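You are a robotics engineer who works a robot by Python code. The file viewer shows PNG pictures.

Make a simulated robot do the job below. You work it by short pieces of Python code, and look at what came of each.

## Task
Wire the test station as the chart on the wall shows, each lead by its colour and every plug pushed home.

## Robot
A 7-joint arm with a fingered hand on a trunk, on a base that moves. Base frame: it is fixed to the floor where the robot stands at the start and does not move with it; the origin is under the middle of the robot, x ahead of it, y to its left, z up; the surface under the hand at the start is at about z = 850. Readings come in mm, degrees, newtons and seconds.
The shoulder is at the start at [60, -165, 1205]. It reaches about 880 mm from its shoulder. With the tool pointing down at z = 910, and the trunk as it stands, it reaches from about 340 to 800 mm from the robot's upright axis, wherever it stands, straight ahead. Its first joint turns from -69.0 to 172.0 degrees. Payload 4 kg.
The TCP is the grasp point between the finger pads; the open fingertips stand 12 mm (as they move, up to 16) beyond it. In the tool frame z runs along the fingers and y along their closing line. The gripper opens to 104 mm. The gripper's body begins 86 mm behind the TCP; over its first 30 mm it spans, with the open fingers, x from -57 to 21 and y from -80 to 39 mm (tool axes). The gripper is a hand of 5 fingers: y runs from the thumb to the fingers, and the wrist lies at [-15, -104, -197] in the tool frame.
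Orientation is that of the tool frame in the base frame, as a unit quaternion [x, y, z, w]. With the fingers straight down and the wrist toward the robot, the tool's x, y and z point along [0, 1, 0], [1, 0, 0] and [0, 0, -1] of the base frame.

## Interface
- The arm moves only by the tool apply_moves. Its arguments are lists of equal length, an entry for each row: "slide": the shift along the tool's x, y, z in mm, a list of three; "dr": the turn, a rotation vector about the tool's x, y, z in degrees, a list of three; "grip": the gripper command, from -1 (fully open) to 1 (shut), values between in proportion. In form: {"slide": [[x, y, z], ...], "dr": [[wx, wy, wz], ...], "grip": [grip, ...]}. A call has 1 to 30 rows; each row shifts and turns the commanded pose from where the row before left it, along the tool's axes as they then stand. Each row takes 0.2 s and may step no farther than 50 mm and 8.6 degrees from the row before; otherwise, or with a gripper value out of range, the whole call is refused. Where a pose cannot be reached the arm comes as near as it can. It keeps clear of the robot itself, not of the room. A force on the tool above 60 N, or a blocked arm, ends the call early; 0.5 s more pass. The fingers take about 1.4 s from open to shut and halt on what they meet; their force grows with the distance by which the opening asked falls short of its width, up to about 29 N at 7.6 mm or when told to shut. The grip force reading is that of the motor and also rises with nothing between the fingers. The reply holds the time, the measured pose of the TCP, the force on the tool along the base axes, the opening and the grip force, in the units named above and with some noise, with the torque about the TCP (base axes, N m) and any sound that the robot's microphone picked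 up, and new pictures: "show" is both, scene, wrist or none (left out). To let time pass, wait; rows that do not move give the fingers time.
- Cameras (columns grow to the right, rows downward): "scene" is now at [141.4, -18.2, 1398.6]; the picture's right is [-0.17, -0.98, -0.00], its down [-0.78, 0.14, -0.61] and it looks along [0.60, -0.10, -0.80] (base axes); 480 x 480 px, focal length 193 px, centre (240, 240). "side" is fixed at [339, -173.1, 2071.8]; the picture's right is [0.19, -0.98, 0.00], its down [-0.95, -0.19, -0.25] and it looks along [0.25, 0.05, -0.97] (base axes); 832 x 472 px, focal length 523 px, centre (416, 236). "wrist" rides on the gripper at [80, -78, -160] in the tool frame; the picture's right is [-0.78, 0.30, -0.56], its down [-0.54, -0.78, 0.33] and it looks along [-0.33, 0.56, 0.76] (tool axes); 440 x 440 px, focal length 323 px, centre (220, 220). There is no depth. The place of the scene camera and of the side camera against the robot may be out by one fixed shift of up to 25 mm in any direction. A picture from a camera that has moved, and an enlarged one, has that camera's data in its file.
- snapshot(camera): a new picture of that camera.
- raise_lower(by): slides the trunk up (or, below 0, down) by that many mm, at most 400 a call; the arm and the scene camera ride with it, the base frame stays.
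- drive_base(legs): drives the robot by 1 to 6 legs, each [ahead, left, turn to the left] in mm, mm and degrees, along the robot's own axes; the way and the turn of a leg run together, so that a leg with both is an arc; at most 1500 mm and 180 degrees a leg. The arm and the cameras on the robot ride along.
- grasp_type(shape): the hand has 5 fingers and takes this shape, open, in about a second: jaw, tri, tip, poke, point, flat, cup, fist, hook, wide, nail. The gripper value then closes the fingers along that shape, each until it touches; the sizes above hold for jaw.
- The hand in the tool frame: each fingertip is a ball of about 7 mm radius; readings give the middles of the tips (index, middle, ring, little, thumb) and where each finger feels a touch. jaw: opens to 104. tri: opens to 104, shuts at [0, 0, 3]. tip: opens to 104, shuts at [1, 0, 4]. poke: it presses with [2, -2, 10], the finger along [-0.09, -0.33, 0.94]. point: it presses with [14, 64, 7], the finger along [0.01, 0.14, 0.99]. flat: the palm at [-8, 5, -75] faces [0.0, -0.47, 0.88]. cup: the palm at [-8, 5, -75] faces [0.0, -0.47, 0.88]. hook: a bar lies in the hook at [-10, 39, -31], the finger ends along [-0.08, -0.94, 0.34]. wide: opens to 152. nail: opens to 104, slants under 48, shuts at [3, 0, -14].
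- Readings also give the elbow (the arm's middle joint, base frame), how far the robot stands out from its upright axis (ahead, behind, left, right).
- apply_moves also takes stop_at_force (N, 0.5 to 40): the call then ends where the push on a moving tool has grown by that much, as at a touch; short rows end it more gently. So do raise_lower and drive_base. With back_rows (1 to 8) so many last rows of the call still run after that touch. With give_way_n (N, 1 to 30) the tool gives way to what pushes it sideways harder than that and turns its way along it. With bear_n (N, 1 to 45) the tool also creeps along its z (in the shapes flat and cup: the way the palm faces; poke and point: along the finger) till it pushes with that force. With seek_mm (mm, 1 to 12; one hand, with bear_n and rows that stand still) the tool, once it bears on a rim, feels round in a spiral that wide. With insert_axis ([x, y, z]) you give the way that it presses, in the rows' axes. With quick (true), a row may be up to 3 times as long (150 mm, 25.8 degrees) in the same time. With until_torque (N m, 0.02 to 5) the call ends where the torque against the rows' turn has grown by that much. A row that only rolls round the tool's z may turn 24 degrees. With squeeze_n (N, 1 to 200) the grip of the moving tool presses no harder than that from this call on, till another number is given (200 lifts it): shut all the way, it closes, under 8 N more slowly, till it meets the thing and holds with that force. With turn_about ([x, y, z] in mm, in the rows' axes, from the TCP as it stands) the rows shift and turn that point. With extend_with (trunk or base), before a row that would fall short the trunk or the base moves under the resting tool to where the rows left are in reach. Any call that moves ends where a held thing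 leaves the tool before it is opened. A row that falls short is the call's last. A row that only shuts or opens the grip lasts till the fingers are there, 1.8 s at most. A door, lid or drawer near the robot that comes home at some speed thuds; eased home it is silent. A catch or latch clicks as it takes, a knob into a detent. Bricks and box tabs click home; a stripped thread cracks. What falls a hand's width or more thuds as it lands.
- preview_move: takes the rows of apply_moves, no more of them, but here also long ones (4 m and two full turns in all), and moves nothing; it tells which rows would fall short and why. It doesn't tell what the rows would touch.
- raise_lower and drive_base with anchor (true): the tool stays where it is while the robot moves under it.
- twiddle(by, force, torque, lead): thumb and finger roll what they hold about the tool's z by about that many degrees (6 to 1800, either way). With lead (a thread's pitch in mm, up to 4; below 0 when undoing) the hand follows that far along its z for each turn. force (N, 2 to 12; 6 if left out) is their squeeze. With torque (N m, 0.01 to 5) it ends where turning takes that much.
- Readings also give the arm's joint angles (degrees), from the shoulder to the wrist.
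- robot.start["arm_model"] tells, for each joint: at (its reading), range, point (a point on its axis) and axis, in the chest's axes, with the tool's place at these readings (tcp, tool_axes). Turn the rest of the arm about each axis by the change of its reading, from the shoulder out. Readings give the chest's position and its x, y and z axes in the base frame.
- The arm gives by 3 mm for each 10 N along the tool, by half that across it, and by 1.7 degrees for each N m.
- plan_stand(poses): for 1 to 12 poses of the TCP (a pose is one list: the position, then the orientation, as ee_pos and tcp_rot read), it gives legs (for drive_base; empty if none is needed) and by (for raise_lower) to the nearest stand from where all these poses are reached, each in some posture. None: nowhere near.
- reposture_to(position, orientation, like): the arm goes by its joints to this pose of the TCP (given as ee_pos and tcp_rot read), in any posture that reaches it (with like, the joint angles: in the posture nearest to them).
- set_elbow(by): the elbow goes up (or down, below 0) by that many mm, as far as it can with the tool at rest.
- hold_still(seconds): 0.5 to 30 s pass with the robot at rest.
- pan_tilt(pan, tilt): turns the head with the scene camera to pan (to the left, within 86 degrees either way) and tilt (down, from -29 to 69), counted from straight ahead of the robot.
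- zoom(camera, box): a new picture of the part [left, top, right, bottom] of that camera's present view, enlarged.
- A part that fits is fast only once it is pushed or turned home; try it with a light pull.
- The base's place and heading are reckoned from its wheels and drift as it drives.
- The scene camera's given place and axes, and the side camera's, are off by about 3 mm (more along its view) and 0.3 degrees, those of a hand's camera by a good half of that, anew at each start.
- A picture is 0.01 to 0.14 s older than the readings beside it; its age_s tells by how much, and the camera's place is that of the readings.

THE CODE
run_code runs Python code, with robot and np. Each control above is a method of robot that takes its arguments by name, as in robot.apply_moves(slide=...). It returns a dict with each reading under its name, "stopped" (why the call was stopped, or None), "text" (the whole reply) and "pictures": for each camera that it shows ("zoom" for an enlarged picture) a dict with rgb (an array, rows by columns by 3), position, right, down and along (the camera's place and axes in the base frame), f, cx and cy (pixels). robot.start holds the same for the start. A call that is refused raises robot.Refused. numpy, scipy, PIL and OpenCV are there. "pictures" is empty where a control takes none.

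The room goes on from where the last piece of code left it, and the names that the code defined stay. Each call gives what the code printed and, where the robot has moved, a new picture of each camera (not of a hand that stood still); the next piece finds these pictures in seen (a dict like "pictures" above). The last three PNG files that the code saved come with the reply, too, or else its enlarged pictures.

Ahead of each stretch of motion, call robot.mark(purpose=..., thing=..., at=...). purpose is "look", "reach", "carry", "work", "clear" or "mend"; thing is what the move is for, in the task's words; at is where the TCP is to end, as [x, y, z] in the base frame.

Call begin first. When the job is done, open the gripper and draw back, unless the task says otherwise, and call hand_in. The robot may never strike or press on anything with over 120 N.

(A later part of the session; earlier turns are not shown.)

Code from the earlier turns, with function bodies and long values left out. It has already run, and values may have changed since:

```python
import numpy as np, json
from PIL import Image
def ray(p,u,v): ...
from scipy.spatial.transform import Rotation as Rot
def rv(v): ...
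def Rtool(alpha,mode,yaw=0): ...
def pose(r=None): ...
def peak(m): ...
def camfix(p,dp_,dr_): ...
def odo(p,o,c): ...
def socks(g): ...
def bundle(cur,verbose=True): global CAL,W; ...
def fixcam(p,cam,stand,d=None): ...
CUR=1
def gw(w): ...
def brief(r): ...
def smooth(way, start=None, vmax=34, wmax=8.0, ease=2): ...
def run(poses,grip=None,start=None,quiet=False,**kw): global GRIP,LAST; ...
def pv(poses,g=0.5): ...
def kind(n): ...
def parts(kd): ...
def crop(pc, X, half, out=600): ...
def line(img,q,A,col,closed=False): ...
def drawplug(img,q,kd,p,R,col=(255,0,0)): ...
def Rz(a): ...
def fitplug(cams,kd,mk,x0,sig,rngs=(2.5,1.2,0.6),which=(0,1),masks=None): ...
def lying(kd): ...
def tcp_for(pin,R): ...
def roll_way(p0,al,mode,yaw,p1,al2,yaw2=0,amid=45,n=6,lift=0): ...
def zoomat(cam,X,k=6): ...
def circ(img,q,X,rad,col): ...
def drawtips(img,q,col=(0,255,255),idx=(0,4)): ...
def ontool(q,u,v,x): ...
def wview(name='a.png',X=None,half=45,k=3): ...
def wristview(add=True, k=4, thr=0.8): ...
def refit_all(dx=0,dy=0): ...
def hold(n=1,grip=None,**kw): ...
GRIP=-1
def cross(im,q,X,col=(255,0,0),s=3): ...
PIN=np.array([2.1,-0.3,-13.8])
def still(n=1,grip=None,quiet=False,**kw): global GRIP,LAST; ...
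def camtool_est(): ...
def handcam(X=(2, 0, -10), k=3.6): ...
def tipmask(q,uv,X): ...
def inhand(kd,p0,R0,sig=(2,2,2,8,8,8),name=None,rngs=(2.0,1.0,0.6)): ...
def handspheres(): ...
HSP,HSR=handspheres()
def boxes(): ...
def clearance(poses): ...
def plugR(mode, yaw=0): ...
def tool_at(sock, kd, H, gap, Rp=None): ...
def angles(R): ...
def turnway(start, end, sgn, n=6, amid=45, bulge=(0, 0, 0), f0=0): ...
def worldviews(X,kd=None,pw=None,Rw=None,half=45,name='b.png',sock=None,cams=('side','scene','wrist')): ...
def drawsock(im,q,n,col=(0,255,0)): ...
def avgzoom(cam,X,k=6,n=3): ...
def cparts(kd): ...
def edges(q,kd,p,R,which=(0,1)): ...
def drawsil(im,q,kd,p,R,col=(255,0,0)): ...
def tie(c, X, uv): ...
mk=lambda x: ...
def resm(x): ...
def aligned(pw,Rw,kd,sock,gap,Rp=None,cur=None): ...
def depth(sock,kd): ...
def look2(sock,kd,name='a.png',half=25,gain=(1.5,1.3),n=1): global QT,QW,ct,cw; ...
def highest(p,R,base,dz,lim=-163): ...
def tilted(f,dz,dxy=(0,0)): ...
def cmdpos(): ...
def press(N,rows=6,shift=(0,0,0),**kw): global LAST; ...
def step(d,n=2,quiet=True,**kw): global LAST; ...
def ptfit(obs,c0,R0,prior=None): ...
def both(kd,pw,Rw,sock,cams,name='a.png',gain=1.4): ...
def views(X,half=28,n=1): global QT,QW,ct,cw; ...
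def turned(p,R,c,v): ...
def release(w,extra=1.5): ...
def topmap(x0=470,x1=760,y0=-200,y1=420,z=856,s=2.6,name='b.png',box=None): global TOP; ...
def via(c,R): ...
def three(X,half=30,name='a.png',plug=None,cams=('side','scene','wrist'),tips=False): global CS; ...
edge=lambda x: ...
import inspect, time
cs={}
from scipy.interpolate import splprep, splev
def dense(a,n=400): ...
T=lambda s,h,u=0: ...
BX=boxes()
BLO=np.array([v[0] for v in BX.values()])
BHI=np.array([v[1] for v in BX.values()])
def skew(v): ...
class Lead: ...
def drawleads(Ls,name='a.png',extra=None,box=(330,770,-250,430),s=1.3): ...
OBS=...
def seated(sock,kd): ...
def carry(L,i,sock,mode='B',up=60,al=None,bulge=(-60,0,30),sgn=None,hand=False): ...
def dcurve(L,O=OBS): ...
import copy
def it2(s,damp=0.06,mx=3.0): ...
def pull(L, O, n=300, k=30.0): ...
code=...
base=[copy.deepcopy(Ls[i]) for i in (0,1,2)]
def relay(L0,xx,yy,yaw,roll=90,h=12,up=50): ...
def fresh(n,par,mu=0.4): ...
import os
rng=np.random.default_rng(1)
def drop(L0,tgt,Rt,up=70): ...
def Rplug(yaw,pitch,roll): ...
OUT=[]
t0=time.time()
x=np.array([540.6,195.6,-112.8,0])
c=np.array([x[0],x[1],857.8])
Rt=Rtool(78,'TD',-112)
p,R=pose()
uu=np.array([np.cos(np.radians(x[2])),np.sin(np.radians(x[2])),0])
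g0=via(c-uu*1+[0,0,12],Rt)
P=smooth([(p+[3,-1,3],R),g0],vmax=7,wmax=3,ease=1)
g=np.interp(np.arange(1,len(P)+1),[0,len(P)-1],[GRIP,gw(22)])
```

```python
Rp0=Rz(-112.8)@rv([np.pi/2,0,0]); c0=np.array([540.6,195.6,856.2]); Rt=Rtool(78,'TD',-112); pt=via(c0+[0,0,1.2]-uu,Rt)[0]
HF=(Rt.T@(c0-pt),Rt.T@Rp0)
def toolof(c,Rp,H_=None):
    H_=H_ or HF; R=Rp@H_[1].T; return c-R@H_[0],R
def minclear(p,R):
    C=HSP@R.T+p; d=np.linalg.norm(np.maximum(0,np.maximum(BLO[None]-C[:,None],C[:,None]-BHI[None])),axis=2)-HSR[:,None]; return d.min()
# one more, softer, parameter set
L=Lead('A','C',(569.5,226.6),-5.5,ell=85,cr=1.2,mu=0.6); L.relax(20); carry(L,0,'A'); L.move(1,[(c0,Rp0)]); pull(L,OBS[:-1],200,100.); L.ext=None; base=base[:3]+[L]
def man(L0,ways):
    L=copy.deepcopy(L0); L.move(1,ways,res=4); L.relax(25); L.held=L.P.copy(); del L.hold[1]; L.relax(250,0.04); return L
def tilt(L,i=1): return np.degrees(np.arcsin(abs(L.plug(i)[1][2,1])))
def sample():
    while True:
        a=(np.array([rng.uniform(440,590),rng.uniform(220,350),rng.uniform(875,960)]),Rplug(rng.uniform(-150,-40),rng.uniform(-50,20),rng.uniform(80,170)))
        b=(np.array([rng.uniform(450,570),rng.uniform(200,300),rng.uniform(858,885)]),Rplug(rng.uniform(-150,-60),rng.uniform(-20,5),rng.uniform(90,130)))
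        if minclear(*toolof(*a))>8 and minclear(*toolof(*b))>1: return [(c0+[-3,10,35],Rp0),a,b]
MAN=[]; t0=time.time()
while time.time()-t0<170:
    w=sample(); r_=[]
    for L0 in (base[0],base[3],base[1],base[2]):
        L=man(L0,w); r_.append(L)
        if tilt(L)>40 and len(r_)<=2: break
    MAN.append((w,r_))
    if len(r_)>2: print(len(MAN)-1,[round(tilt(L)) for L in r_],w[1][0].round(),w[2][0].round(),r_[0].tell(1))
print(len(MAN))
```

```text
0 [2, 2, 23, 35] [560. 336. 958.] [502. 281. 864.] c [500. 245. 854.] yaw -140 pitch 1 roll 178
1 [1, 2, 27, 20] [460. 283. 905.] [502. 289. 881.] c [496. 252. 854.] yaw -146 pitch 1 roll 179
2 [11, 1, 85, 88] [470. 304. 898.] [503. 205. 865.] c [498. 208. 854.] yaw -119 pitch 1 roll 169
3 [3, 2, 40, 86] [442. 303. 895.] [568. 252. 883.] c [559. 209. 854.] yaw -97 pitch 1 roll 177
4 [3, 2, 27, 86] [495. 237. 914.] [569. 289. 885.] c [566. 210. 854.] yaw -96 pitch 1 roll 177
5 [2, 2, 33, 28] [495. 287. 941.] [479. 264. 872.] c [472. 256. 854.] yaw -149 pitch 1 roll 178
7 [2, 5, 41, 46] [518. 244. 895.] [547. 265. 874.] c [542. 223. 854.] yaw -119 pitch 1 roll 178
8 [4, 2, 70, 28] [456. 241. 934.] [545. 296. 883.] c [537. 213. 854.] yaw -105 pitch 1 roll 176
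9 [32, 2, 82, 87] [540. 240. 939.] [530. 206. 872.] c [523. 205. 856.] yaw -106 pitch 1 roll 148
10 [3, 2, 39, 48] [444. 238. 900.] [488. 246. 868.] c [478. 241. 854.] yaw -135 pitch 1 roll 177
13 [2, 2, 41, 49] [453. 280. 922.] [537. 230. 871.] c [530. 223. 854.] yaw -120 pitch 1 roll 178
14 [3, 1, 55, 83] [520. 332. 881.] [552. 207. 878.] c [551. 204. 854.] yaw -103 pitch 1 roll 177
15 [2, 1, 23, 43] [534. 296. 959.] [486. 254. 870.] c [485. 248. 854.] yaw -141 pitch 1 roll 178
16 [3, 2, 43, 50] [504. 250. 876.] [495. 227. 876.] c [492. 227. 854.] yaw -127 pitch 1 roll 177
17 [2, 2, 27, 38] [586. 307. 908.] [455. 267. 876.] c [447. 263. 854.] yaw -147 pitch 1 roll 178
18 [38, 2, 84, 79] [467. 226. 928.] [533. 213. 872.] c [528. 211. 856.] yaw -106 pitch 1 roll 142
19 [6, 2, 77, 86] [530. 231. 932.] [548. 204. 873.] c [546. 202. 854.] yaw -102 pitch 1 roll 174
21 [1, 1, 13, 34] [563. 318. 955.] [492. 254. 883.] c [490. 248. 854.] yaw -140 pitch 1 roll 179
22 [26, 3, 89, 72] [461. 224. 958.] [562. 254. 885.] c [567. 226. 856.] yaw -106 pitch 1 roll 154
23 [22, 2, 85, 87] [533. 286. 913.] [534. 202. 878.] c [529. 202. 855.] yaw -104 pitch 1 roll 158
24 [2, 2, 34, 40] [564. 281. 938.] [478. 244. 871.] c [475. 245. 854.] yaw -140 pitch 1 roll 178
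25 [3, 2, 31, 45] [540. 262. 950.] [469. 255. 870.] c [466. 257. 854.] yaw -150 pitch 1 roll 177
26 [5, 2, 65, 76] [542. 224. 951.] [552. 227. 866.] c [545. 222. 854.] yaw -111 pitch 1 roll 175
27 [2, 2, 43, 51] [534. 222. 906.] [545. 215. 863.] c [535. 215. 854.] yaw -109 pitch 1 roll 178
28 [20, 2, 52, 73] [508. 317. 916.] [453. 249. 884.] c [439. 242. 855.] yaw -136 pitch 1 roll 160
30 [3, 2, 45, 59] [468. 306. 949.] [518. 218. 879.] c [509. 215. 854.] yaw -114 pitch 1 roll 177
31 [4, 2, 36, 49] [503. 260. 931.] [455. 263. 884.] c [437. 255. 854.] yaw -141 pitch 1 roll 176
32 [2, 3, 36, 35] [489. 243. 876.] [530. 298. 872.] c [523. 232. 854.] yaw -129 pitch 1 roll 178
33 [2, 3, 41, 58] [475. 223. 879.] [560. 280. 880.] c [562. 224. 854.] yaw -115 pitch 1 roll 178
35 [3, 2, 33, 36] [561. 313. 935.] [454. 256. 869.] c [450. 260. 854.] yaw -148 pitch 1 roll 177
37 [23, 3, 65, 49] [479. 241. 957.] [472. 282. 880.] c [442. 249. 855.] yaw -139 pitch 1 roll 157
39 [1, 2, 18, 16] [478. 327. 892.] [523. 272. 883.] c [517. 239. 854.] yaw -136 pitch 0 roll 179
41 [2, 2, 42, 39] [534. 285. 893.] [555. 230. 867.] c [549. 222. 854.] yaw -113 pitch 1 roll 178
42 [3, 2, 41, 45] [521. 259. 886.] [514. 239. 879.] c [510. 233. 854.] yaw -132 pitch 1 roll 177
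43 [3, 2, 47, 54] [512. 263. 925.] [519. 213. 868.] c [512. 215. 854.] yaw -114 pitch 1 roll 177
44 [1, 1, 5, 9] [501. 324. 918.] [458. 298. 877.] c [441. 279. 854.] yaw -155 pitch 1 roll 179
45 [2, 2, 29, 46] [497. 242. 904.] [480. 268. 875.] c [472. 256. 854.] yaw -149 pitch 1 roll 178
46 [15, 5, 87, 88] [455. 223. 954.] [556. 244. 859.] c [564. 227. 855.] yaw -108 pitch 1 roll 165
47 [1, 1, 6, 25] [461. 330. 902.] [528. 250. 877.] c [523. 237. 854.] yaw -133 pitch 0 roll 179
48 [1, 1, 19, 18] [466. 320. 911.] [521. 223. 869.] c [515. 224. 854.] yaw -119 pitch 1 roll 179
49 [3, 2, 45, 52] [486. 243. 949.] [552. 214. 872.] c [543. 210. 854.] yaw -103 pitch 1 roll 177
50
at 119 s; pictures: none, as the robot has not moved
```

```python
def ypr(R): return np.round([np.degrees(np.arctan2(R[1,0],R[0,0])),np.degrees(np.arcsin(R[2,0])),np.degrees(np.arctan2(R[2,1],R[2,2]))])
for i in (44,39,47,48,21,1):
    w=MAN[i][0]; P=smooth([toolof(*q) for q in w]); print(i,[(q[0].round().tolist(),ypr(q[1]).tolist()) for q in w[1:]],pv(P),clearance(P))
cands={'a':[((470,305,895),(-75,0,120)),((495,250,866),(-110,0,105))],
 'b':[((470,320,895),(-60,0,130)),((500,245,866),(-110,0,105))],
 'c':[((480,300,890),(-80,0,105)),((500,250,860),(-115,0,92))],
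 'd':[((480,315,890),(-60,0,100)),((510,240,858),(-110,0,90))],
 'e':[((470,320,900),(-55,0,140)),((520,235,872),(-100,0,120))],
 'f':[((500,300,880),(-70,0,110))],
 'g':[((480,310,880),(-65,0,120))],
 'h':[((520,290,875),(-70,0,115))]}
for k,v in cands.items():
    w=[(c0+[-3,10,35],Rp0)]+[(np.array(a,float),Rplug(*b)) for a,b in v]; P=smooth([toolof(*q) for q in w]); r_=[man(L0,w) for L0 in (base[0],base[3],base[1],base[2])]
    print(k,[round(tilt(L)) for L in r_],r_[0].tell(1),'|',r_[2].tell(1),pv(P),{k_:v_[0] for k_,v_ in clearance(P[2:]).items()})
```

```text
44 [([501.0, 324.0, 918.0], [-63.0, -27.0, 139.0]), ([458.0, 298.0, 877.0], [-68.0, -4.0, 117.0])] every row is in reach {'table': (4.7, 15, [2, -39, -18])}
39 [([478.0, 327.0, 892.0], [-80.0, -39.0, 121.0]), ([523.0, 272.0, 883.0], [-64.0, -1.0, 92.0])] every row is in reach {'table': (18.5, 9, [2, -39, -18])}
47 [([461.0, 330.0, 902.0], [-68.0, -41.0, 123.0]), ([528.0, 250.0, 877.0], [-80.0, 3.0, 116.0])] every row is in reach {'table': (4.7, 16, [2, -39, -18])}
48 [([466.0, 320.0, 911.0], [-73.0, -2.0, 160.0]), ([521.0, 223.0, 869.0], [-94.0, -6.0, 98.0])] would fall short: row 12 (row 12: joint 3, 6 at its end (1 is at the shoulder); short by 3.0 mm and 7.0 degrees; another posture of the arm reaches the last pose; with extend_with the robot looks for a place from which the rows are in reach) {'table': (9.5, 20, [2, -39, -18]), 'left': (3.8, 7, [86, -88, -174])}
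21 [([563.0, 318.0, 955.0], [-49.0, -11.0, 142.0]), ([492.0, 254.0, 883.0], [-104.0, -9.0, 116.0])] would fall short: row 10, 11, 12 (row 10: joint 5 at its end (1 is at the shoulder); short by 4.0 mm and 3.0 degrees; another posture of the arm reaches the last pose; with extend_with the robot looks for a place from which the rows are in reach) {'table': (11.1, 19, [2, -39, -18]), 'left': (18.7, 19, [86, -88, -174])}
1 [([460.0, 283.0, 905.0], [-90.0, -8.0, 138.0]), ([502.0, 289.0, 881.0], [-66.0, -9.0, 119.0])] every row is in reach {'table': (7.0, 13, [2, -39, -18]), 'left': (1.8, 6, [86, -88, -174])}
a [1, 2, 30, 19] c [489. 249. 854.] yaw -142 pitch 1 roll 179 | c [494. 244. 856.] yaw -141 pitch -0 roll 150 every row is in reach {'table': 1.4, 'left': -0.1}
b [1, 2, 7, 12] c [494. 245. 854.] yaw -138 pitch 0 roll 179 | c [499. 243. 854.] yaw -138 pitch -1 roll 173 every row is in reach {'table': 1.4, 'left': 6.2}
c [2, 2, 38, 28] c [491. 243. 854.] yaw -140 pitch 1 roll 178 | c [497. 240. 856.] yaw -140 pitch -0 roll 142 every row is in reach {'table': 3.0, 'left': -2.7}
d [2, 2, 38, 19] c [500. 237. 854.] yaw -135 pitch 1 roll 178 | c [506. 236. 856.] yaw -136 pitch -0 roll 142 every row is in reach {'table': 1.0, 'left': 16.1}
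e [1, 1, 7, 12] c [517. 232. 854.] yaw -126 pitch 0 roll 179 | c [520. 231. 854.] yaw -128 pitch -1 roll 173 would fall short: row 11 (row 11: joint 3, 5 at its end (1 is at the shoulder); short by 4.0 mm and 4.0 degrees; another posture of the arm reaches the last pose; with extend_with the robot looks for a place from which the rows are in reach) {'table': -2.4}
f [1, 2, 35, 27] c [490. 253. 854.] yaw -147 pitch 1 roll 179 | c [484. 248. 856.] yaw -145 pitch -0 roll 145 every row is in reach {'table': 12.1}
g [1, 2, 4, 6] c [471. 275. 854.] yaw -161 pitch 0 roll 179 | c [442. 291. 854.] yaw -163 pitch -1 roll 176 every row is in reach {'table': 5.6, 'left': 24.3}
h [2, 2, 38, 34] c [518. 235. 854.] yaw -131 pitch 1 roll 178 | c [515. 231. 856.] yaw -131 pitch -0 roll 142 every row is in reach {'table': 3.8}
at 119 s; pictures: scene, wrist, side
```

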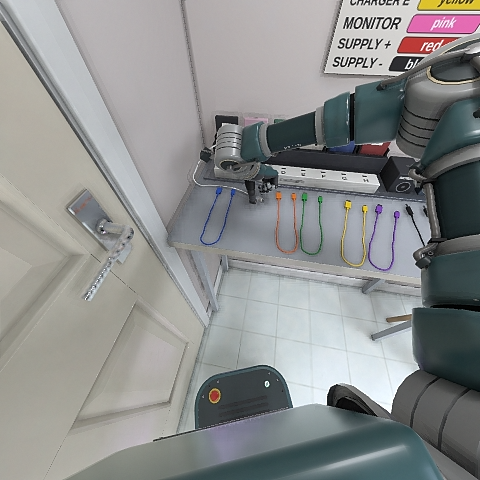

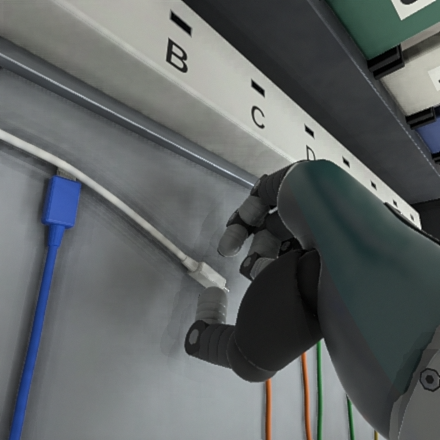

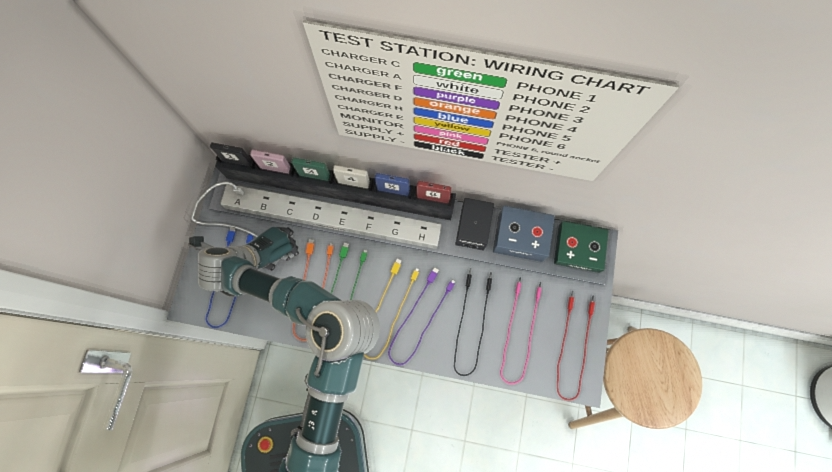

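```python
p,R=pose(); Rt=Rtool(78,'TD',-112); g1=via(np.array([540.6,195.6,857.8])-uu*0.5,Rt)
run([(p+(g1[0]-p)*f,Rt) for f in (0.3,0.65,0.9,1)],stop_at_force=2.5)
still(1,grip=1,squeeze_n=12)
p,R=pose()
run([(p+[0,0,h],R) for h in (4,10,18,27,34)]); still(1)
three(p+R@PIN+[0,0,34],half=35,name='a.png',tips=True)
```

```text
t 120.2 p [538.5, 192.5, 845.7] F [-0.2, -1.1, 0.8] T [0.01, 0.01, 0.0] w 21.7 ff 0.0 q [110, 26, -123, 94, -106, 87, -73] el [378, -28, 1171]
   > joints allow a turn about the tool's z of: [100.0, -80.0]
   tips [2.6, 17.5, -14.1] [2.0, -19.0, -14.8]
   err [-0.73  1.12  0.96] [ 0.07 -0.1  -0.61]
t 121.9 p [538.6, 192.1, 845.8] F [-0.3, -0.3, -0.9] T [0.0, -0.01, -0.02] w 2.5 ff 12.3 q [110, 26, -123, 94, -106, 87, -73] el [379, -32, 1168]
   > mean force: [0.06, -0.1, 0.48]
   > touch: [[4.1, 0.4, -11.0], -, -, -, [3.9, -6.3, -12.2]]
   > joints allow a turn about the tool's z of: [100.0, -80.0]
   tips [6.3, 6.1, -13.8] [2.7, -11.3, -16.2]
t 123.4 p [538.0, 193.3, 880.2] F [0.2, 0.1, -0.2] T [0.0, 0.0, -0.01] w 0.9 ff 11.6 q [113, 26, -121, 94, -104, 89, -76] el [370, -38, 1182]
   > touch: [[8.5, 0.3, -10.8], -, -, -, [6.7, -7.5, -10.5]]
   > joints allow a turn about the tool's z of: [90.0, -80.0]
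   tips [9.9, 3.9, -14.2] [2.0, -12.1, -15.2]
   err [-0.6  1.2  0.4] [0. 0. 0.]
t 124.4 p [538.0, 193.4, 879.9] F [-0.1, 0.3, 0.2] T [-0.03, 0.02, 0.0] w 0.7 ff 12.2 q [113, 26, -121, 94, -104, 89, -76] el [370, -38, 1182]
   > mean force: [-0.03, 0.09, -0.05]
   > touch: [[9.3, -0.1, -11.1], -, -, -, [7.5, -5.3, -11.9]]
   > joints allow a turn about the tool's z of: [90.0, -80.0]
   tips [8.5, 5.0, -13.8] [4.6, -11.6, -14.8]
at 125 s; pictures: scene, wrist, side, a.png
```

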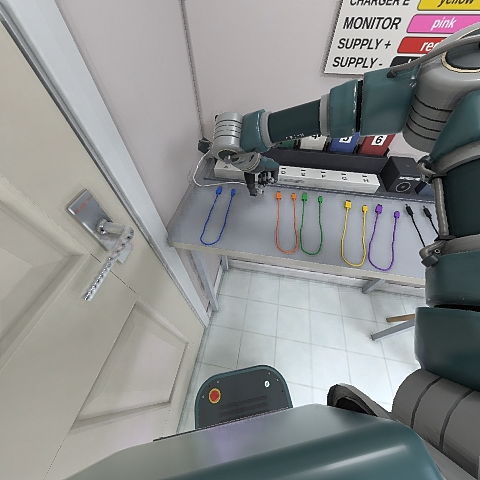

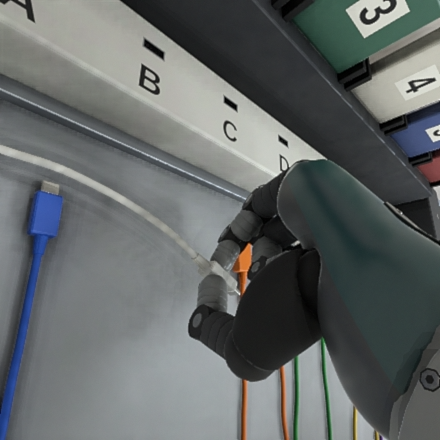

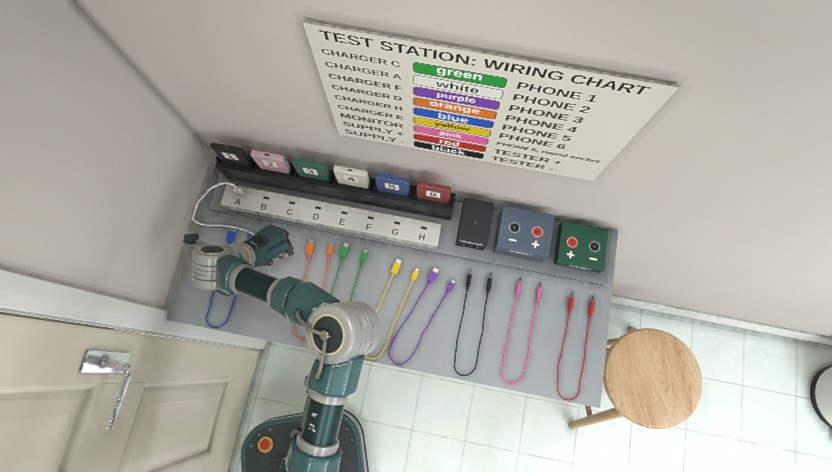

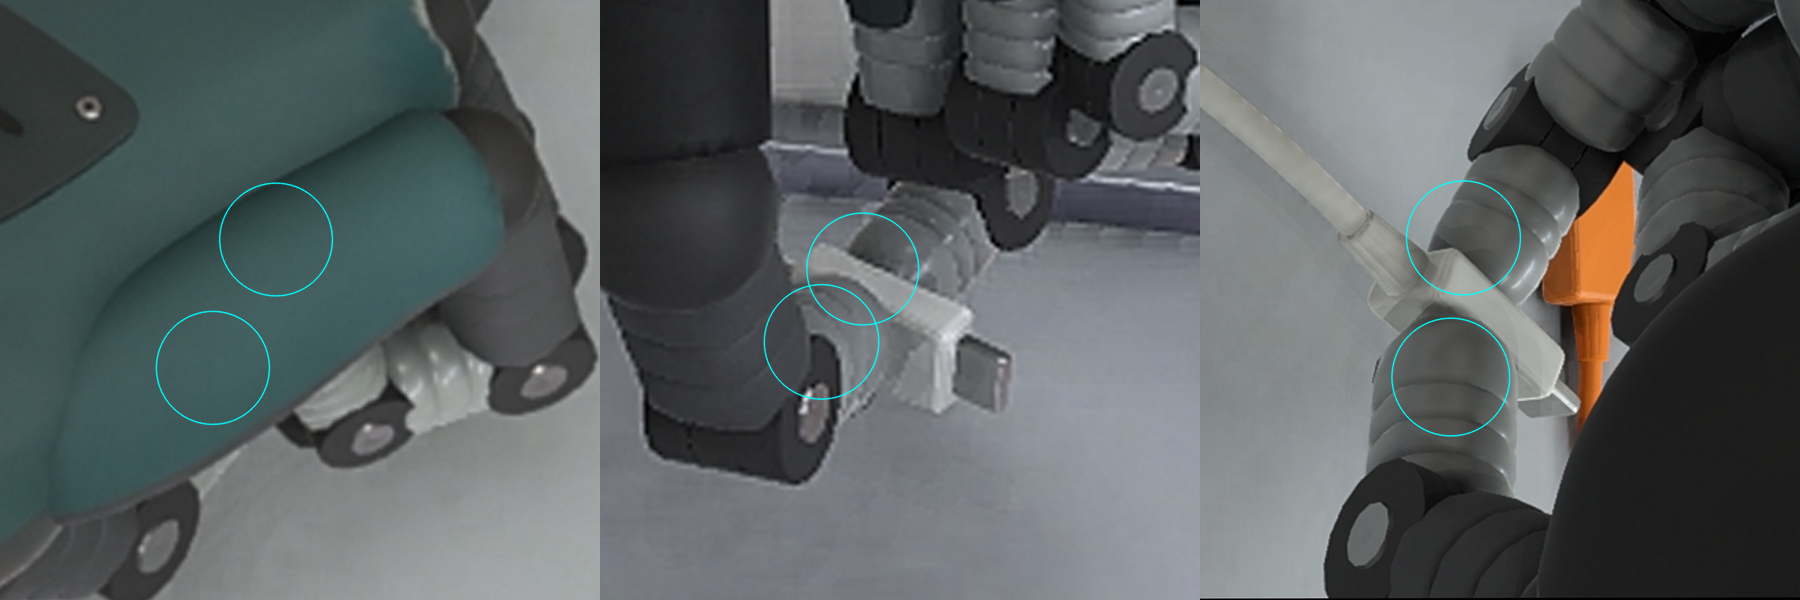

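```python
p,R=pose()
w=[(np.array([515,245,895.]),Rplug(-82,0,108)),(np.array([475,315,895.]),Rplug(-60,0,128))]
P=smooth([toolof(*q) for q in w],vmax=18,wmax=6)
print(len(P),pv(P,1),clearance(P))
robot.mark(purpose='mend',thing='white lead, small plug',at=P[-1][0].tolist())
run(P,squeeze_n=6); still(1)
p,R=pose()
X=np.array([560,330,900.]); out=[]
for cam,k in (('side',3.5),('scene',3)):
    c=fixcam(avgzoom(cam,X,k,1),cam,CUR); cs[cam]=c; q=crop(c,X,150,900); cs[cam+'q']=q; out.append(q['rgb'])
Image.fromarray(np.hstack(out)).save('b.png')
three(p+R@PIN,half=35,name='a.png',tips=True)
```

```text
14 every row is in reach {'table': (15.7, 13, [2, -39, -18])}
t 128.2 p [484.1, 314.3, 886.2] F [-0.1, -1.0, 0.5] T [0.01, -0.02, -0.01] w 1.7 ff 6.6 q [117, 15, -139, 122, -164, 82, -54] el [362, 28, 1209]
   > touch: [[4.8, 0.7, -13.8], -, -, -, [3.1, -6.0, -15.2]]
   > joints allow a turn about the tool's z of: [320.0, 0.0]
   tips [3.7, 5.9, -14.1] [4.0, -11.5, -14.5]
   err [ 0.56 -1.1   0.32] [ 0.28 -0.27  0.68]
t 128.9 p [484.2, 314.4, 885.7] F [-0.1, -1.2, -0.3] T [0.02, 0.0, -0.02] w 1.7 ff 6.0 q [116, 15, -139, 122, -164, 82, -54] el [362, 23, 1211]
   > mean force: [0.33, 0.02, 0.21]
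   > touch: [[3.6, 1.9, -14.8], -, -, -, [2.1, -6.1, -14.1]]
   > joints allow a turn about the tool's z of: [320.0, 0.0]
   tips [3.7, 5.9, -14.1] [4.0, -11.5, -14.5]
at 129 s; pictures: scene, wrist, side, b.png, a.png
```

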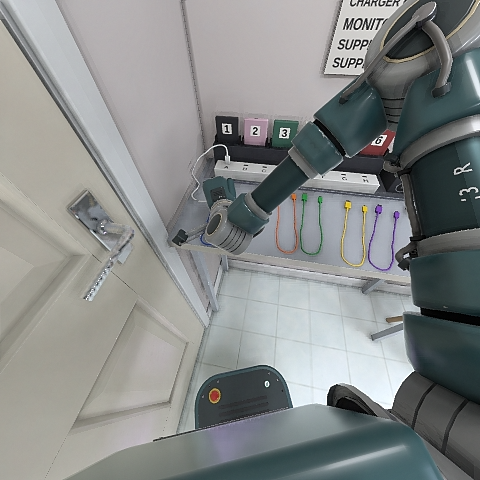

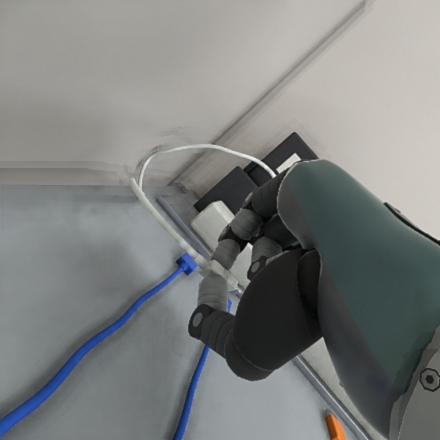

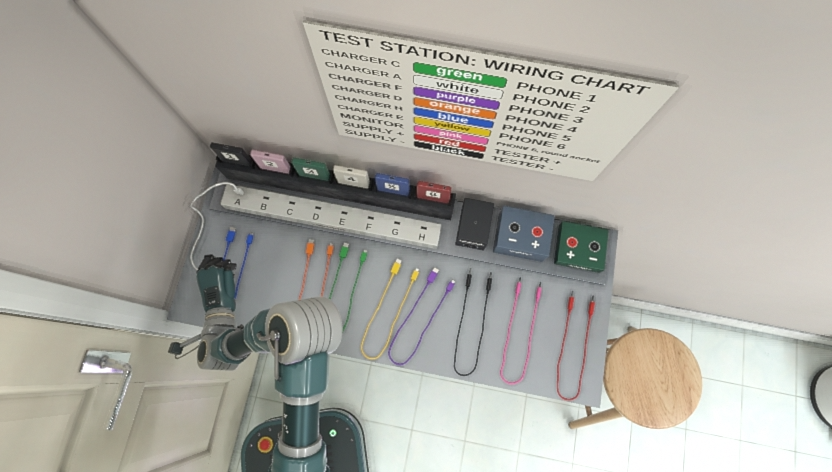

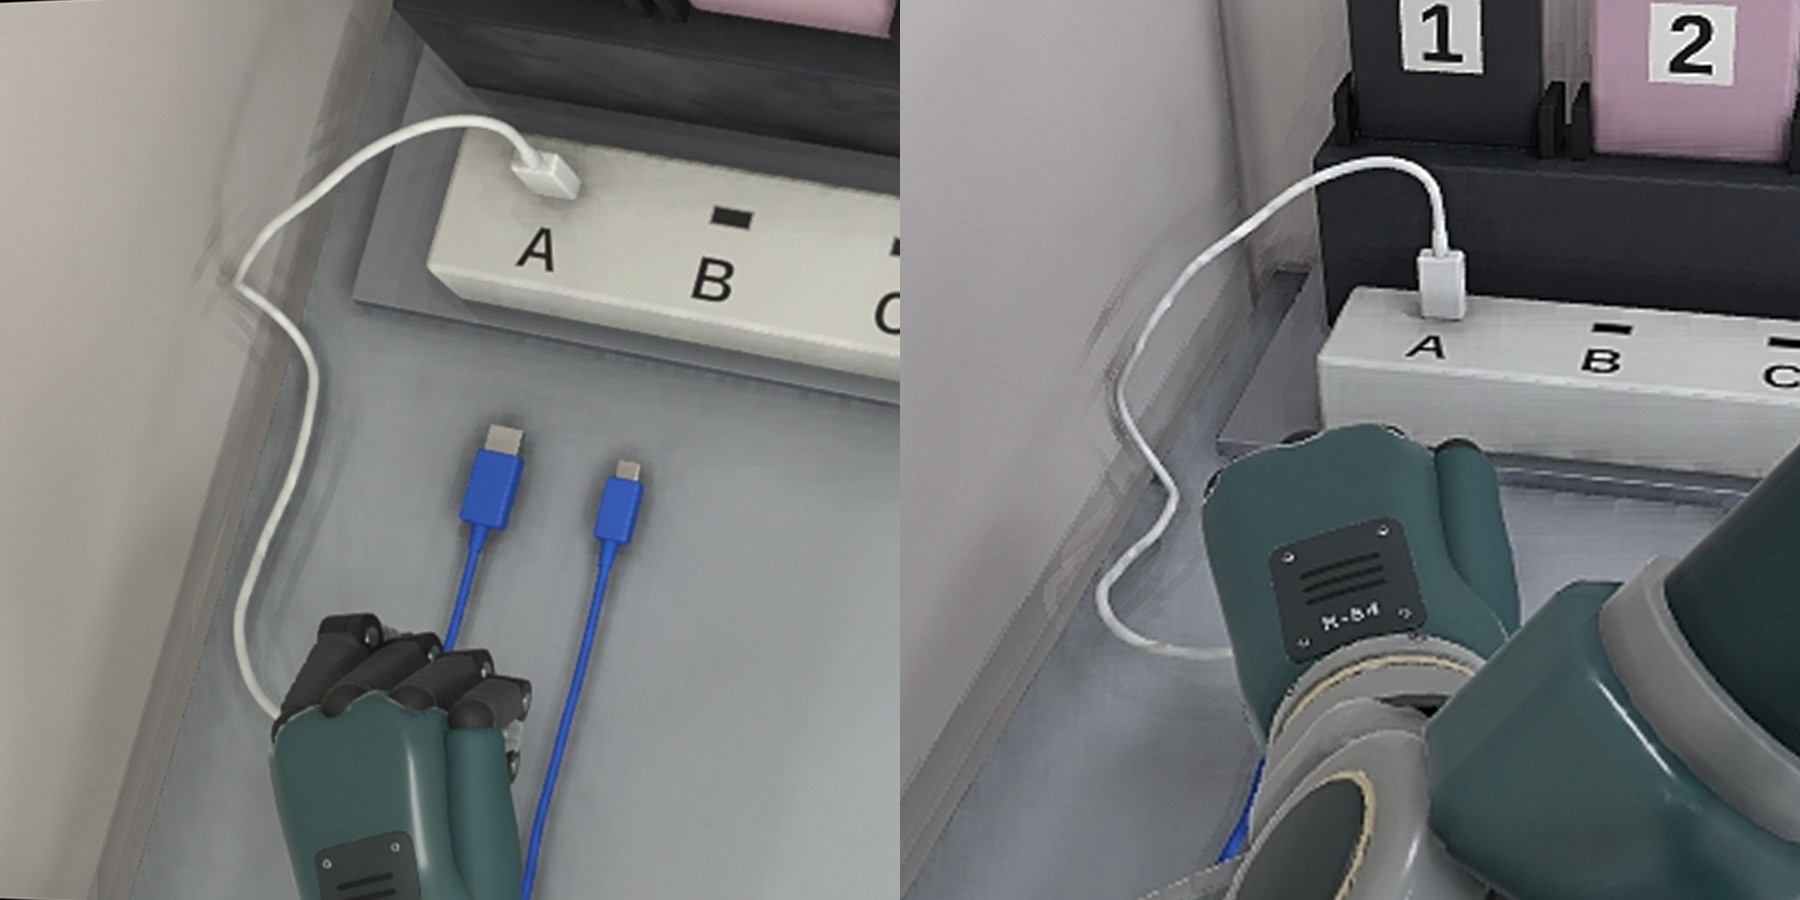

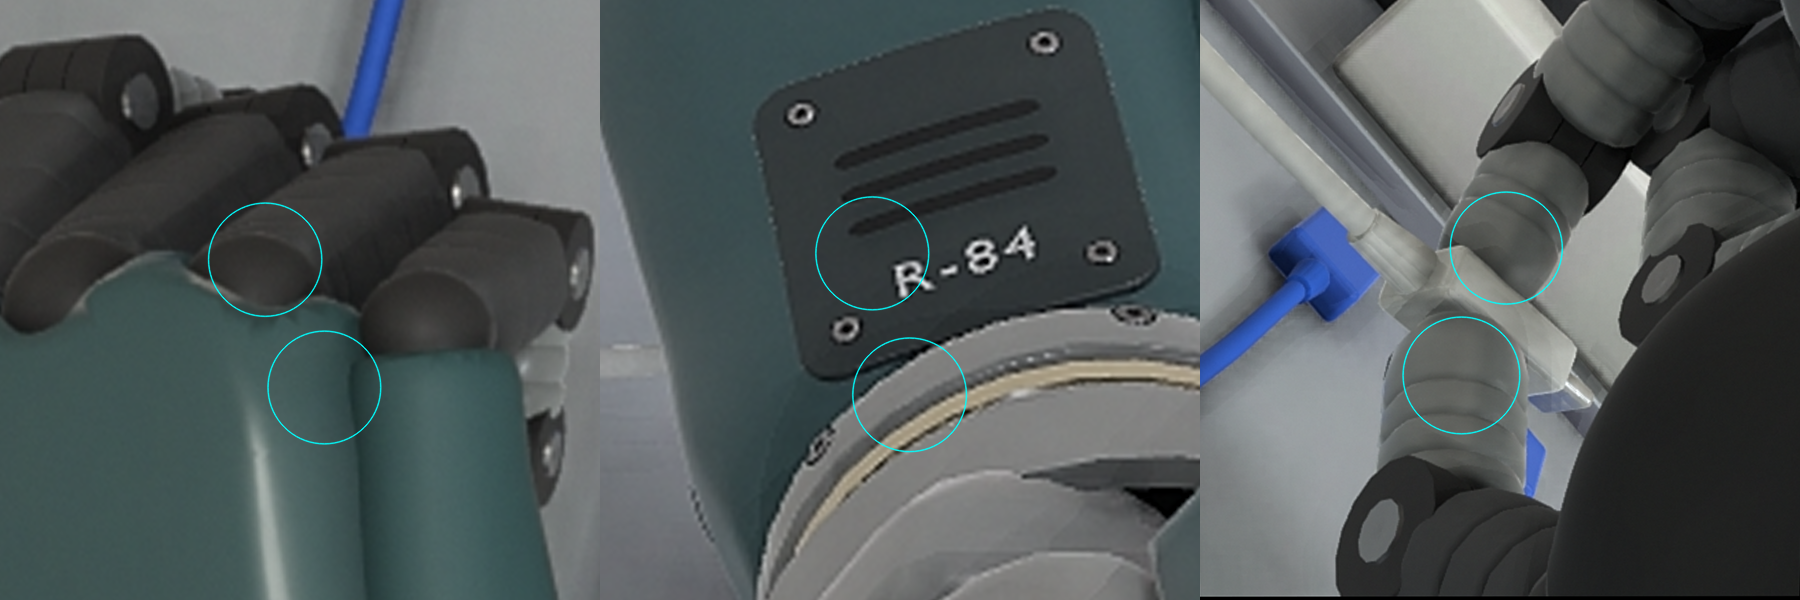

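```python
def curve3d(qa,a_,qb,b_,n=40,zr=(848,1100)):
    # monotone matching of two picture curves by the gap between their rays
    A2=dense(np.array(a_,float),n*4); B2=dense(np.array(b_,float),500)
    oa=np.array(qa['position']); ob=np.array(qb['position']); Da=np.array([ray(qa,*u)[1] for u in A2]); Db=np.array([ray(qb,*u)[1] for u in B2])
    w=oa-ob; b=Da@Db.T; d=(Da@w)[:,None]; e=(Db@w)[None]; den=1-b*b; s=(b*e-d)/den; t=(e-b*d)/den
    Pa=oa+s[...,None]*Da[:,None]; Pb=ob+t[...,None]*Db[None]; C=np.linalg.norm(Pa-Pb,axis=2); C=np.minimum(C,6)+((Pa[...,2]<zr[0])|(Pa[...,2]>zr[1]))*5
    Dp=C[0].copy(); bk=[]
    for i in range(1,len(A2)):
        K=np.arange(0,14); M=np.stack([np.r_[np.full(k,1e9),Dp[:len(Dp)-k]]+0.05*np.r_[np.zeros(k),np.linalg.norm(Pa[i,k:]-Pa[i-1,:len(Dp)-k],axis=1)**2] for k in K]); bk.append(M.argmin(0)); Dp=M.min(0)+C[i]
    j=Dp.argmin(); J=[j]
    for b_k in bk[::-1]: j=j-b_k[j]; J.append(j)
    J=J[::-1]; X=np.array([Pa[i,j] for i,j in enumerate(J)]); return X[::4],np.array([C[i,j] for i,j in enumerate(J)])[::4]
a_=[(535,157),(520,137),(495,124),(465,121),(425,128),(385,143),(345,170),(310,200),(275,222),(252,252),(238,282),(250,294),(280,316),(302,345),(314,380),(309,420),(296,470),(277,520),(255,570),(241,620),(243,665),(258,698),(275,716)]
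b_=np.array([(1441,240),(1439,205),(1428,178),(1405,163),(1375,162),(1340,170),(1300,190),(1262,217),(1225,243),(1192,268),(1168,305),(1140,345),(1122,385),(1124,415),(1145,450),(1168,482),(1173,505),(1160,530),(1130,556),(1108,580),(1102,605),(1115,628),(1145,647),(1185,654),(1228,655)])-[900,0]
OB2,gap=curve3d(cs['sideq'],a_,cs['sceneq'],b_); sl=np.r_[0,np.cumsum(np.linalg.norm(np.diff(OB2,axis=0),axis=1))]
for X,g_,s_ in zip(OB2,gap,sl): print(X.round(1),g_.round(1),s_.round())
p,R=pose(); print(p+R@HF[0])
```

```text
[657.3 318.5 926. ] 2.1 0.0
[660.2 320.9 934.4] 0.0 9.0
[659.4 322.7 947.4] 0.2 22.0
[658.1 327.4 954.2] 0.1 31.0
[655.9 333.1 958.1] 0.1 38.0
[653.3 339.5 959.3] 0.1 45.0
[650.4 346.3 959.1] 0.1 52.0
[647.2 353.1 958.2] 0.0 60.0
[643.6 360.  956. ] 0.1 68.0
[639.5 366.5 953.2] 0.1 76.0
[635.  372.9 949.4] 0.1 85.0
[630.  378.5 946.3] 0.1 93.0
[625.4 384.8 942.5] 0.1 102.0
[621.5 392.5 938.1] 0.1 111.0
[617.6 399.9 933.4] 0.1 121.0
[614.3 408.7 921.8] 0.0 136.0
[610.3 419.  907.1] 0.0 154.0
[606.8 429.7 889.6] 0.4 175.0
[606.2 432.8 871.2] 0.1 194.0
[604.9 428.8 862.4] 0.2 204.0
[602.5 423.8 857.2] 0.3 211.0
[597.9 418.1 854.7] 0.3 219.0
[592.1 412.7 853.3] 0.1 227.0
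[585.4 408.4 852.4] 0.0 235.0
[577.3 405.  854.7] 0.0 244.0
[570.  405.5 852. ] 0.1 252.0
[561.3 402.8 856.9] 0.0 262.0
[552.6 399.8 862.8] 0.1 273.0
[544.2 398.  867.1] 0.1 283.0
[536.  396.8 870.9] 0.0 292.0
[528.  396.1 874.3] 0.1 301.0
[520.1 395.6 877.7] 0.1 309.0
[512.2 395.1 881.2] 0.0 318.0
[504.4 394.2 884.4] 0.0 326.0
[496.4 392.5 888.2] 0.0 335.0
[489.6 393.6 884. ] 0.1 343.0
[481.9 390.  887.3] 0.1 353.0
[474.8 385.6 889.4] 0.1 361.0
[468.6 379.9 891. ] 0.1 370.0
[463.5 373.3 892.1] 0.2 378.0
[475.64 313.93 894.8 ]
at 129 s; pictures: none, as the robot has not moved
```

```python
BX['left']=(np.array([-500,434.5,0.]),np.array([900,600,2500.])); BX['table']=(np.array([338,-580,800.]),np.array([758,434,850.2]))
def setbox(extra={}):
    global BLO,BHI
    B=dict(BX,**extra); BLO=np.array([v[0] for v in B.values()],float); BHI=np.array([v[1] for v in B.values()],float)
BLUE={'bA':((545,322,840),(579,338,858)),'bC':((549,276,840),(577,288,857))}
code2=code.replace("    Mo=np.einsum","    if getattr(s,'yl',0):\n        m_=np.linalg.norm(e*s.K/s.K[1],axis=1); f_=np.minimum(1,s.yl*s.l/np.maximum(m_,1e-9)); s.e0=s.e0+e*(1-f_)[:,None]; e=e*f_[:,None]\n    Mo=np.einsum"); exec(code2); Lead.it=it
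OBS1=np.array([(658,327,954),(650.5,347.8,958.5),(641.6,360,958),(626.6,378.6,946),(602.9,397.7,926.5),(578.7,413.7,894),(575.4,413.5,866),(577,401,855),(580.6,376,854.5),(582.7,342,855),(579.4,308,856.5),(573,281.6,861)])
p,R=pose(); cur_c,cur_R=p+R@HF[0],R@HF[1]
WAY=[(c0+[0,0,34],Rp0),(np.array([515,245,895.]),Rplug(-82,0,108)),(cur_c,cur_R)]
def trial(ell,cr,mem,mu,yl):
    setbox(); L=Lead('A','C',(569.5,226.6),-5.5,ell=ell,cr=cr,mem=mem,mu=mu); L.yl=0; c,R=L.plug(1); L.hold[1]=(c,R)
    cA,RA=L.plug(0); Rt=Rtool(72,'HS',-5.5); pt=cA-Rt@np.array([-0.9,-1.8,-10]); H_=(Rt.T@(cA-pt),Rt.T@RA); e=tool_at(W['A'],'A',H_,25); e2=tool_at(W['A'],'A',H_,-9); s0=(pt+[0,0,60],Rt)
    L.move(0,[(p+R_@H_[0],R_@H_[1]) for p,R_ in [s0]+turnway(s0,e,1,n=8,bulge=(-60,0,30))+[e2]],res=5)
    L.move(1,[(c0,Rp0)],res=4); pull(L,OBS1,60,100.); L.yl=yl; pull(L,OBS1,25,100.); L.ext=None; setbox(BLUE); L.relax(100); d1=dcurve(L,OBS1).mean(); L1=copy.deepcopy(L)
    L.move(1,WAY,res=3); L.relax(100); d2=dcurve(L,OB2[1::2]).mean(); setbox(); return d1,d2,L1,L
FIT=[]; t0=time.time()
while time.time()-t0<200:
    par=(rng.uniform(55,130),np.exp(rng.uniform(np.log(0.3),np.log(3))),rng.choice([1,1,rng.uniform(0,1),0]),rng.uniform(0.3,1.2),rng.choice([0,0,np.exp(rng.uniform(np.log(0.003),np.log(0.04)))]))
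    try: FIT.append((par,)+trial(*par))
    except Exception as e: print('x',e)
FIT.sort(key=lambda r:r[1]+r[2])
for r in FIT[:16]: print(np.round(r[0],3),round(r[1],1),round(r[2],1))
print(len(FIT))
drawleads([r[4] for r in FIT[:5]],'a.png',extra=OB2,box=(420,770,150,440),s=2); drawleads([r[3] for r in FIT[:5]],'b.png',extra=OBS1,box=(420,770,150,440),s=2)
Image.fromarray(np.hstack([np.array(Image.open(n)) for n in ('b.png','a.png')])).save('a.png'); os.remove('b.png')
```

```text
[107.78   0.35   0.     0.39   0.01] 4.2 10.6
[110.74   0.56   0.53   0.92   0.  ] 6.8 15.4
[104.33   0.31   0.51   0.56   0.04] 6.9 15.9
[126.78   0.68   0.2    0.5    0.01] 8.1 16.8
[105.22   0.81   0.72   0.95   0.01] 3.7 21.3
[106.28   2.19   1.     0.58   0.01] 2.8 22.3
[108.37   1.76   1.     0.56   0.01] 5.6 20.8
[117.96   0.33   0.     0.95   0.  ] 3.8 22.8
[101.98   0.49   0.31   0.72   0.  ] 9.0 17.7
[96.84  0.3   0.32  1.01  0.  ] 7.9 19.1
[119.44   2.65   0.     0.53   0.02] 10.9 16.6
[102.38   2.26   1.     0.41   0.  ] 2.8 25.4
[101.88   0.33   1.     0.79   0.  ] 4.5 25.5
[88.57  2.19  0.21  0.93  0.  ] 3.9 26.2
[101.83   1.12   0.27   0.6    0.  ] 11.3 19.0
[90.9   0.58  0.    0.99  0.01] 5.8 24.5
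114
at 129 s; pictures: a.png
```

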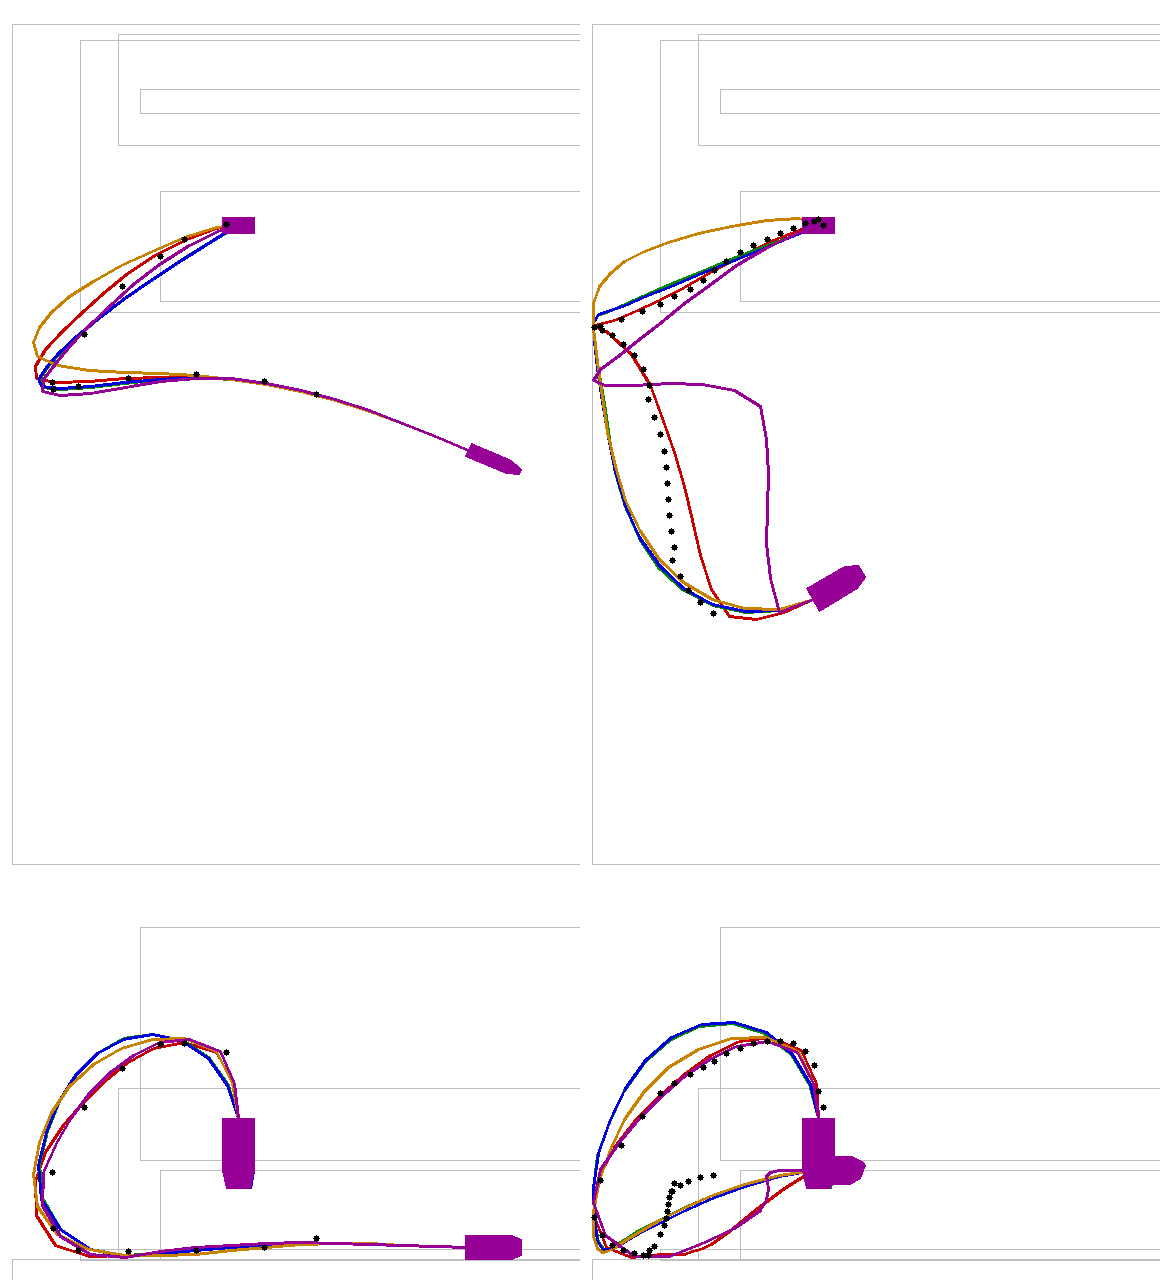

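```python
def bishop(O,d0=np.array([0,1.,0]),sm=10):
    tck,u=splprep(O.T,s=sm,k=3); C=np.array(splev(np.linspace(0,1,400),tck)).T; Tn=np.diff(C,axis=0); ds=np.linalg.norm(Tn,axis=1); Tn/=ds[:,None]; d=d0-(d0@Tn[0])*Tn[0]; d/=np.linalg.norm(d); D=[d]
    for a,b in zip(Tn[:-1],Tn[1:]): d=rv(np.cross(a,b))@d; d-=(d@b)*b; d/=np.linalg.norm(d); D.append(d)
    return C,Tn,np.array(D),np.cumsum(ds)
def rollof(t,d):
    h=np.cross([0,0,1.],t); h/=np.linalg.norm(h); return np.degrees(np.arctan2(d@np.cross(t,h),d@h))
root=np.array([(657,320.6,905),(657,320.6,915),(657,320.6,925),(657,320.6,935)])
O1=np.vstack([root,[(658,322.5,947)],OBS1,[(560,240,858),(549,215,856),(545,206,856),(540.6,195.6,856)]])
O2=np.vstack([root,OB2[2:],[cur_c-cur_R[:,0]*k for k in (32,20,10,0)]])
for O in (O1,O2):
    C,Tn,D,S=bishop(O,np.array([0,-1.,0])); print('length',S[-1]); print([(int(S[i]),int(rollof(Tn[i],D[i]))) for i in range(200,399,20)],rollof(Tn[-1],D[-1]))
    Kv=np.gradient(Tn,axis=0)/np.gradient(S)[:,None]; E=np.cross(Tn,D); print(' curvature (1/m) along width, thickness'); print([(int(S[i]),int(1e3*Kv[i]@D[i]),int(1e3*Kv[i]@E[i])) for i in range(10,399,16)])
print(ypr(cur_R))
```

```text
length 454.29125257482826
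[(229, -143), (251, -142), (275, -141), (297, -141), (320, -141), (342, -141), (365, -140), (388, -140), (411, -140), (433, -141)] -141.3232955060761
 curvature (1/m) along width, thickness
[(11, 3, 8), (31, -16, -1), (48, -64, -20), (65, -15, -16), (85, -18, -9), (103, -9, -7), (121, 2, -5), (139, -2, -3), (157, -8, -1), (176, -14, 0), (194, -17, 1), (213, -23, -18), (231, -29, -32), (249, -13, -18), (268, 3, -2), (286, 3, -2), (304, 3, -3), (322, 2, -3), (340, 2, -2), (358, 3, 0), (376, 4, 1), (395, 5, 3), (413, 2, 0), (431, -7, -12), (449, 2, 13)]
length 462.42802701026466
[(233, -157), (256, -162), (278, -165), (302, -161), (325, -158), (349, -162), (370, -161), (394, -166), (417, -169), (441, -171)] -170.84227886010012
 curvature (1/m) along width, thickness
[(12, 0, 0), (31, -7, 10), (49, -72, -36), (68, -26, -12), (86, -10, -7), (105, 3, -2), (124, -11, 2), (142, -15, 2), (160, -6, 0), (179, -3, -2), (198, -21, -10), (216, -24, -23), (235, 7, -29), (254, 3, -44), (272, -97, -108), (290, 10, 5), (309, 7, 1), (327, 0, -1), (346, -16, -2), (364, -152, -117), (382, -9, 18), (401, -25, 7), (420, -22, 6), (439, -25, 7), (457, 36, -10)]
[-60.   0. 128.]
at 129 s; pictures: none, as the robot has not moved
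```

```python
for c_,a_ in (((480,250,882),(-85,0,128)),((480,250,882),(-95,0,128)),((470,255,882),(-100,0,126)),((490,250,880),(-90,0,122)),((470,250,885),(-90,0,135))):
    P=smooth([toolof(np.array(c_,float),Rplug(*a_))],vmax=18,wmax=6); print(c_,a_,pv(P,1)[:150],clearance(P))
    for r in FIT[:4]:
        L=man(r[4],[(np.array(c_,float),Rplug(*a_))]); print('     ',L.tell(1))
```

```text
(480, 250, 882) (-85, 0, 128) every row is in reach {'table': (2.7, 6, [2, -39, -18])}
      c [485. 246. 859.] yaw -81 pitch -17 roll 124
      c [476. 246. 856.] yaw -119 pitch 1 roll 85
      c [474. 243. 856.] yaw -117 pitch 1 roll 88
      c [477. 243. 857.] yaw -111 pitch -0 roll 48
(480, 250, 882) (-95, 0, 128) every row is in reach {'table': (2.7, 7, [2, -39, -18])}
      c [486. 246. 859.] yaw -88 pitch -17 roll 121
      c [477. 246. 856.] yaw -120 pitch 1 roll 85
      c [475. 246. 856.] yaw -122 pitch 1 roll 88
      c [478. 245. 857.] yaw -114 pitch -0 roll 50
(470, 255, 882) (-100, 0, 126) every row is in reach {'table': (3.9, 8, [2, -39, -18]), 'left': (8.7, 8, [86, -88, -174])}
      c [476. 250. 859.] yaw -92 pitch -17 roll 121
      c [467. 252. 856.] yaw -126 pitch 1 roll 84
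      c [466. 251. 856.] yaw -126 pitch 1 roll 88
      c [468. 250. 857.] yaw -118 pitch -0 roll 48
(490, 250, 880) (-90, 0, 122) every row is in reach {'table': (4.3, 7, [2, -39, -18])}
      c [494. 248. 859.] yaw -82 pitch -17 roll 123
      c [485. 244. 856.] yaw -110 pitch 1 roll 85
      c [484. 244. 856.] yaw -121 pitch 1 roll 89
      c [487. 245. 857.] yaw -108 pitch -0 roll 54
(470, 250, 885) (-90, 0, 135) every row is in reach {'table': (1.7, 7, [2, -39, -18])}
      c [476. 246. 859.] yaw -85 pitch -17 roll 124
      c [468. 248. 856.] yaw -124 pitch 1 roll 83
      c [465. 244. 856.] yaw -118 pitch 1 roll 87
      c [467. 243. 856.] yaw -114 pitch -0 roll 43
at 129 s; pictures: scene, wrist, side
```

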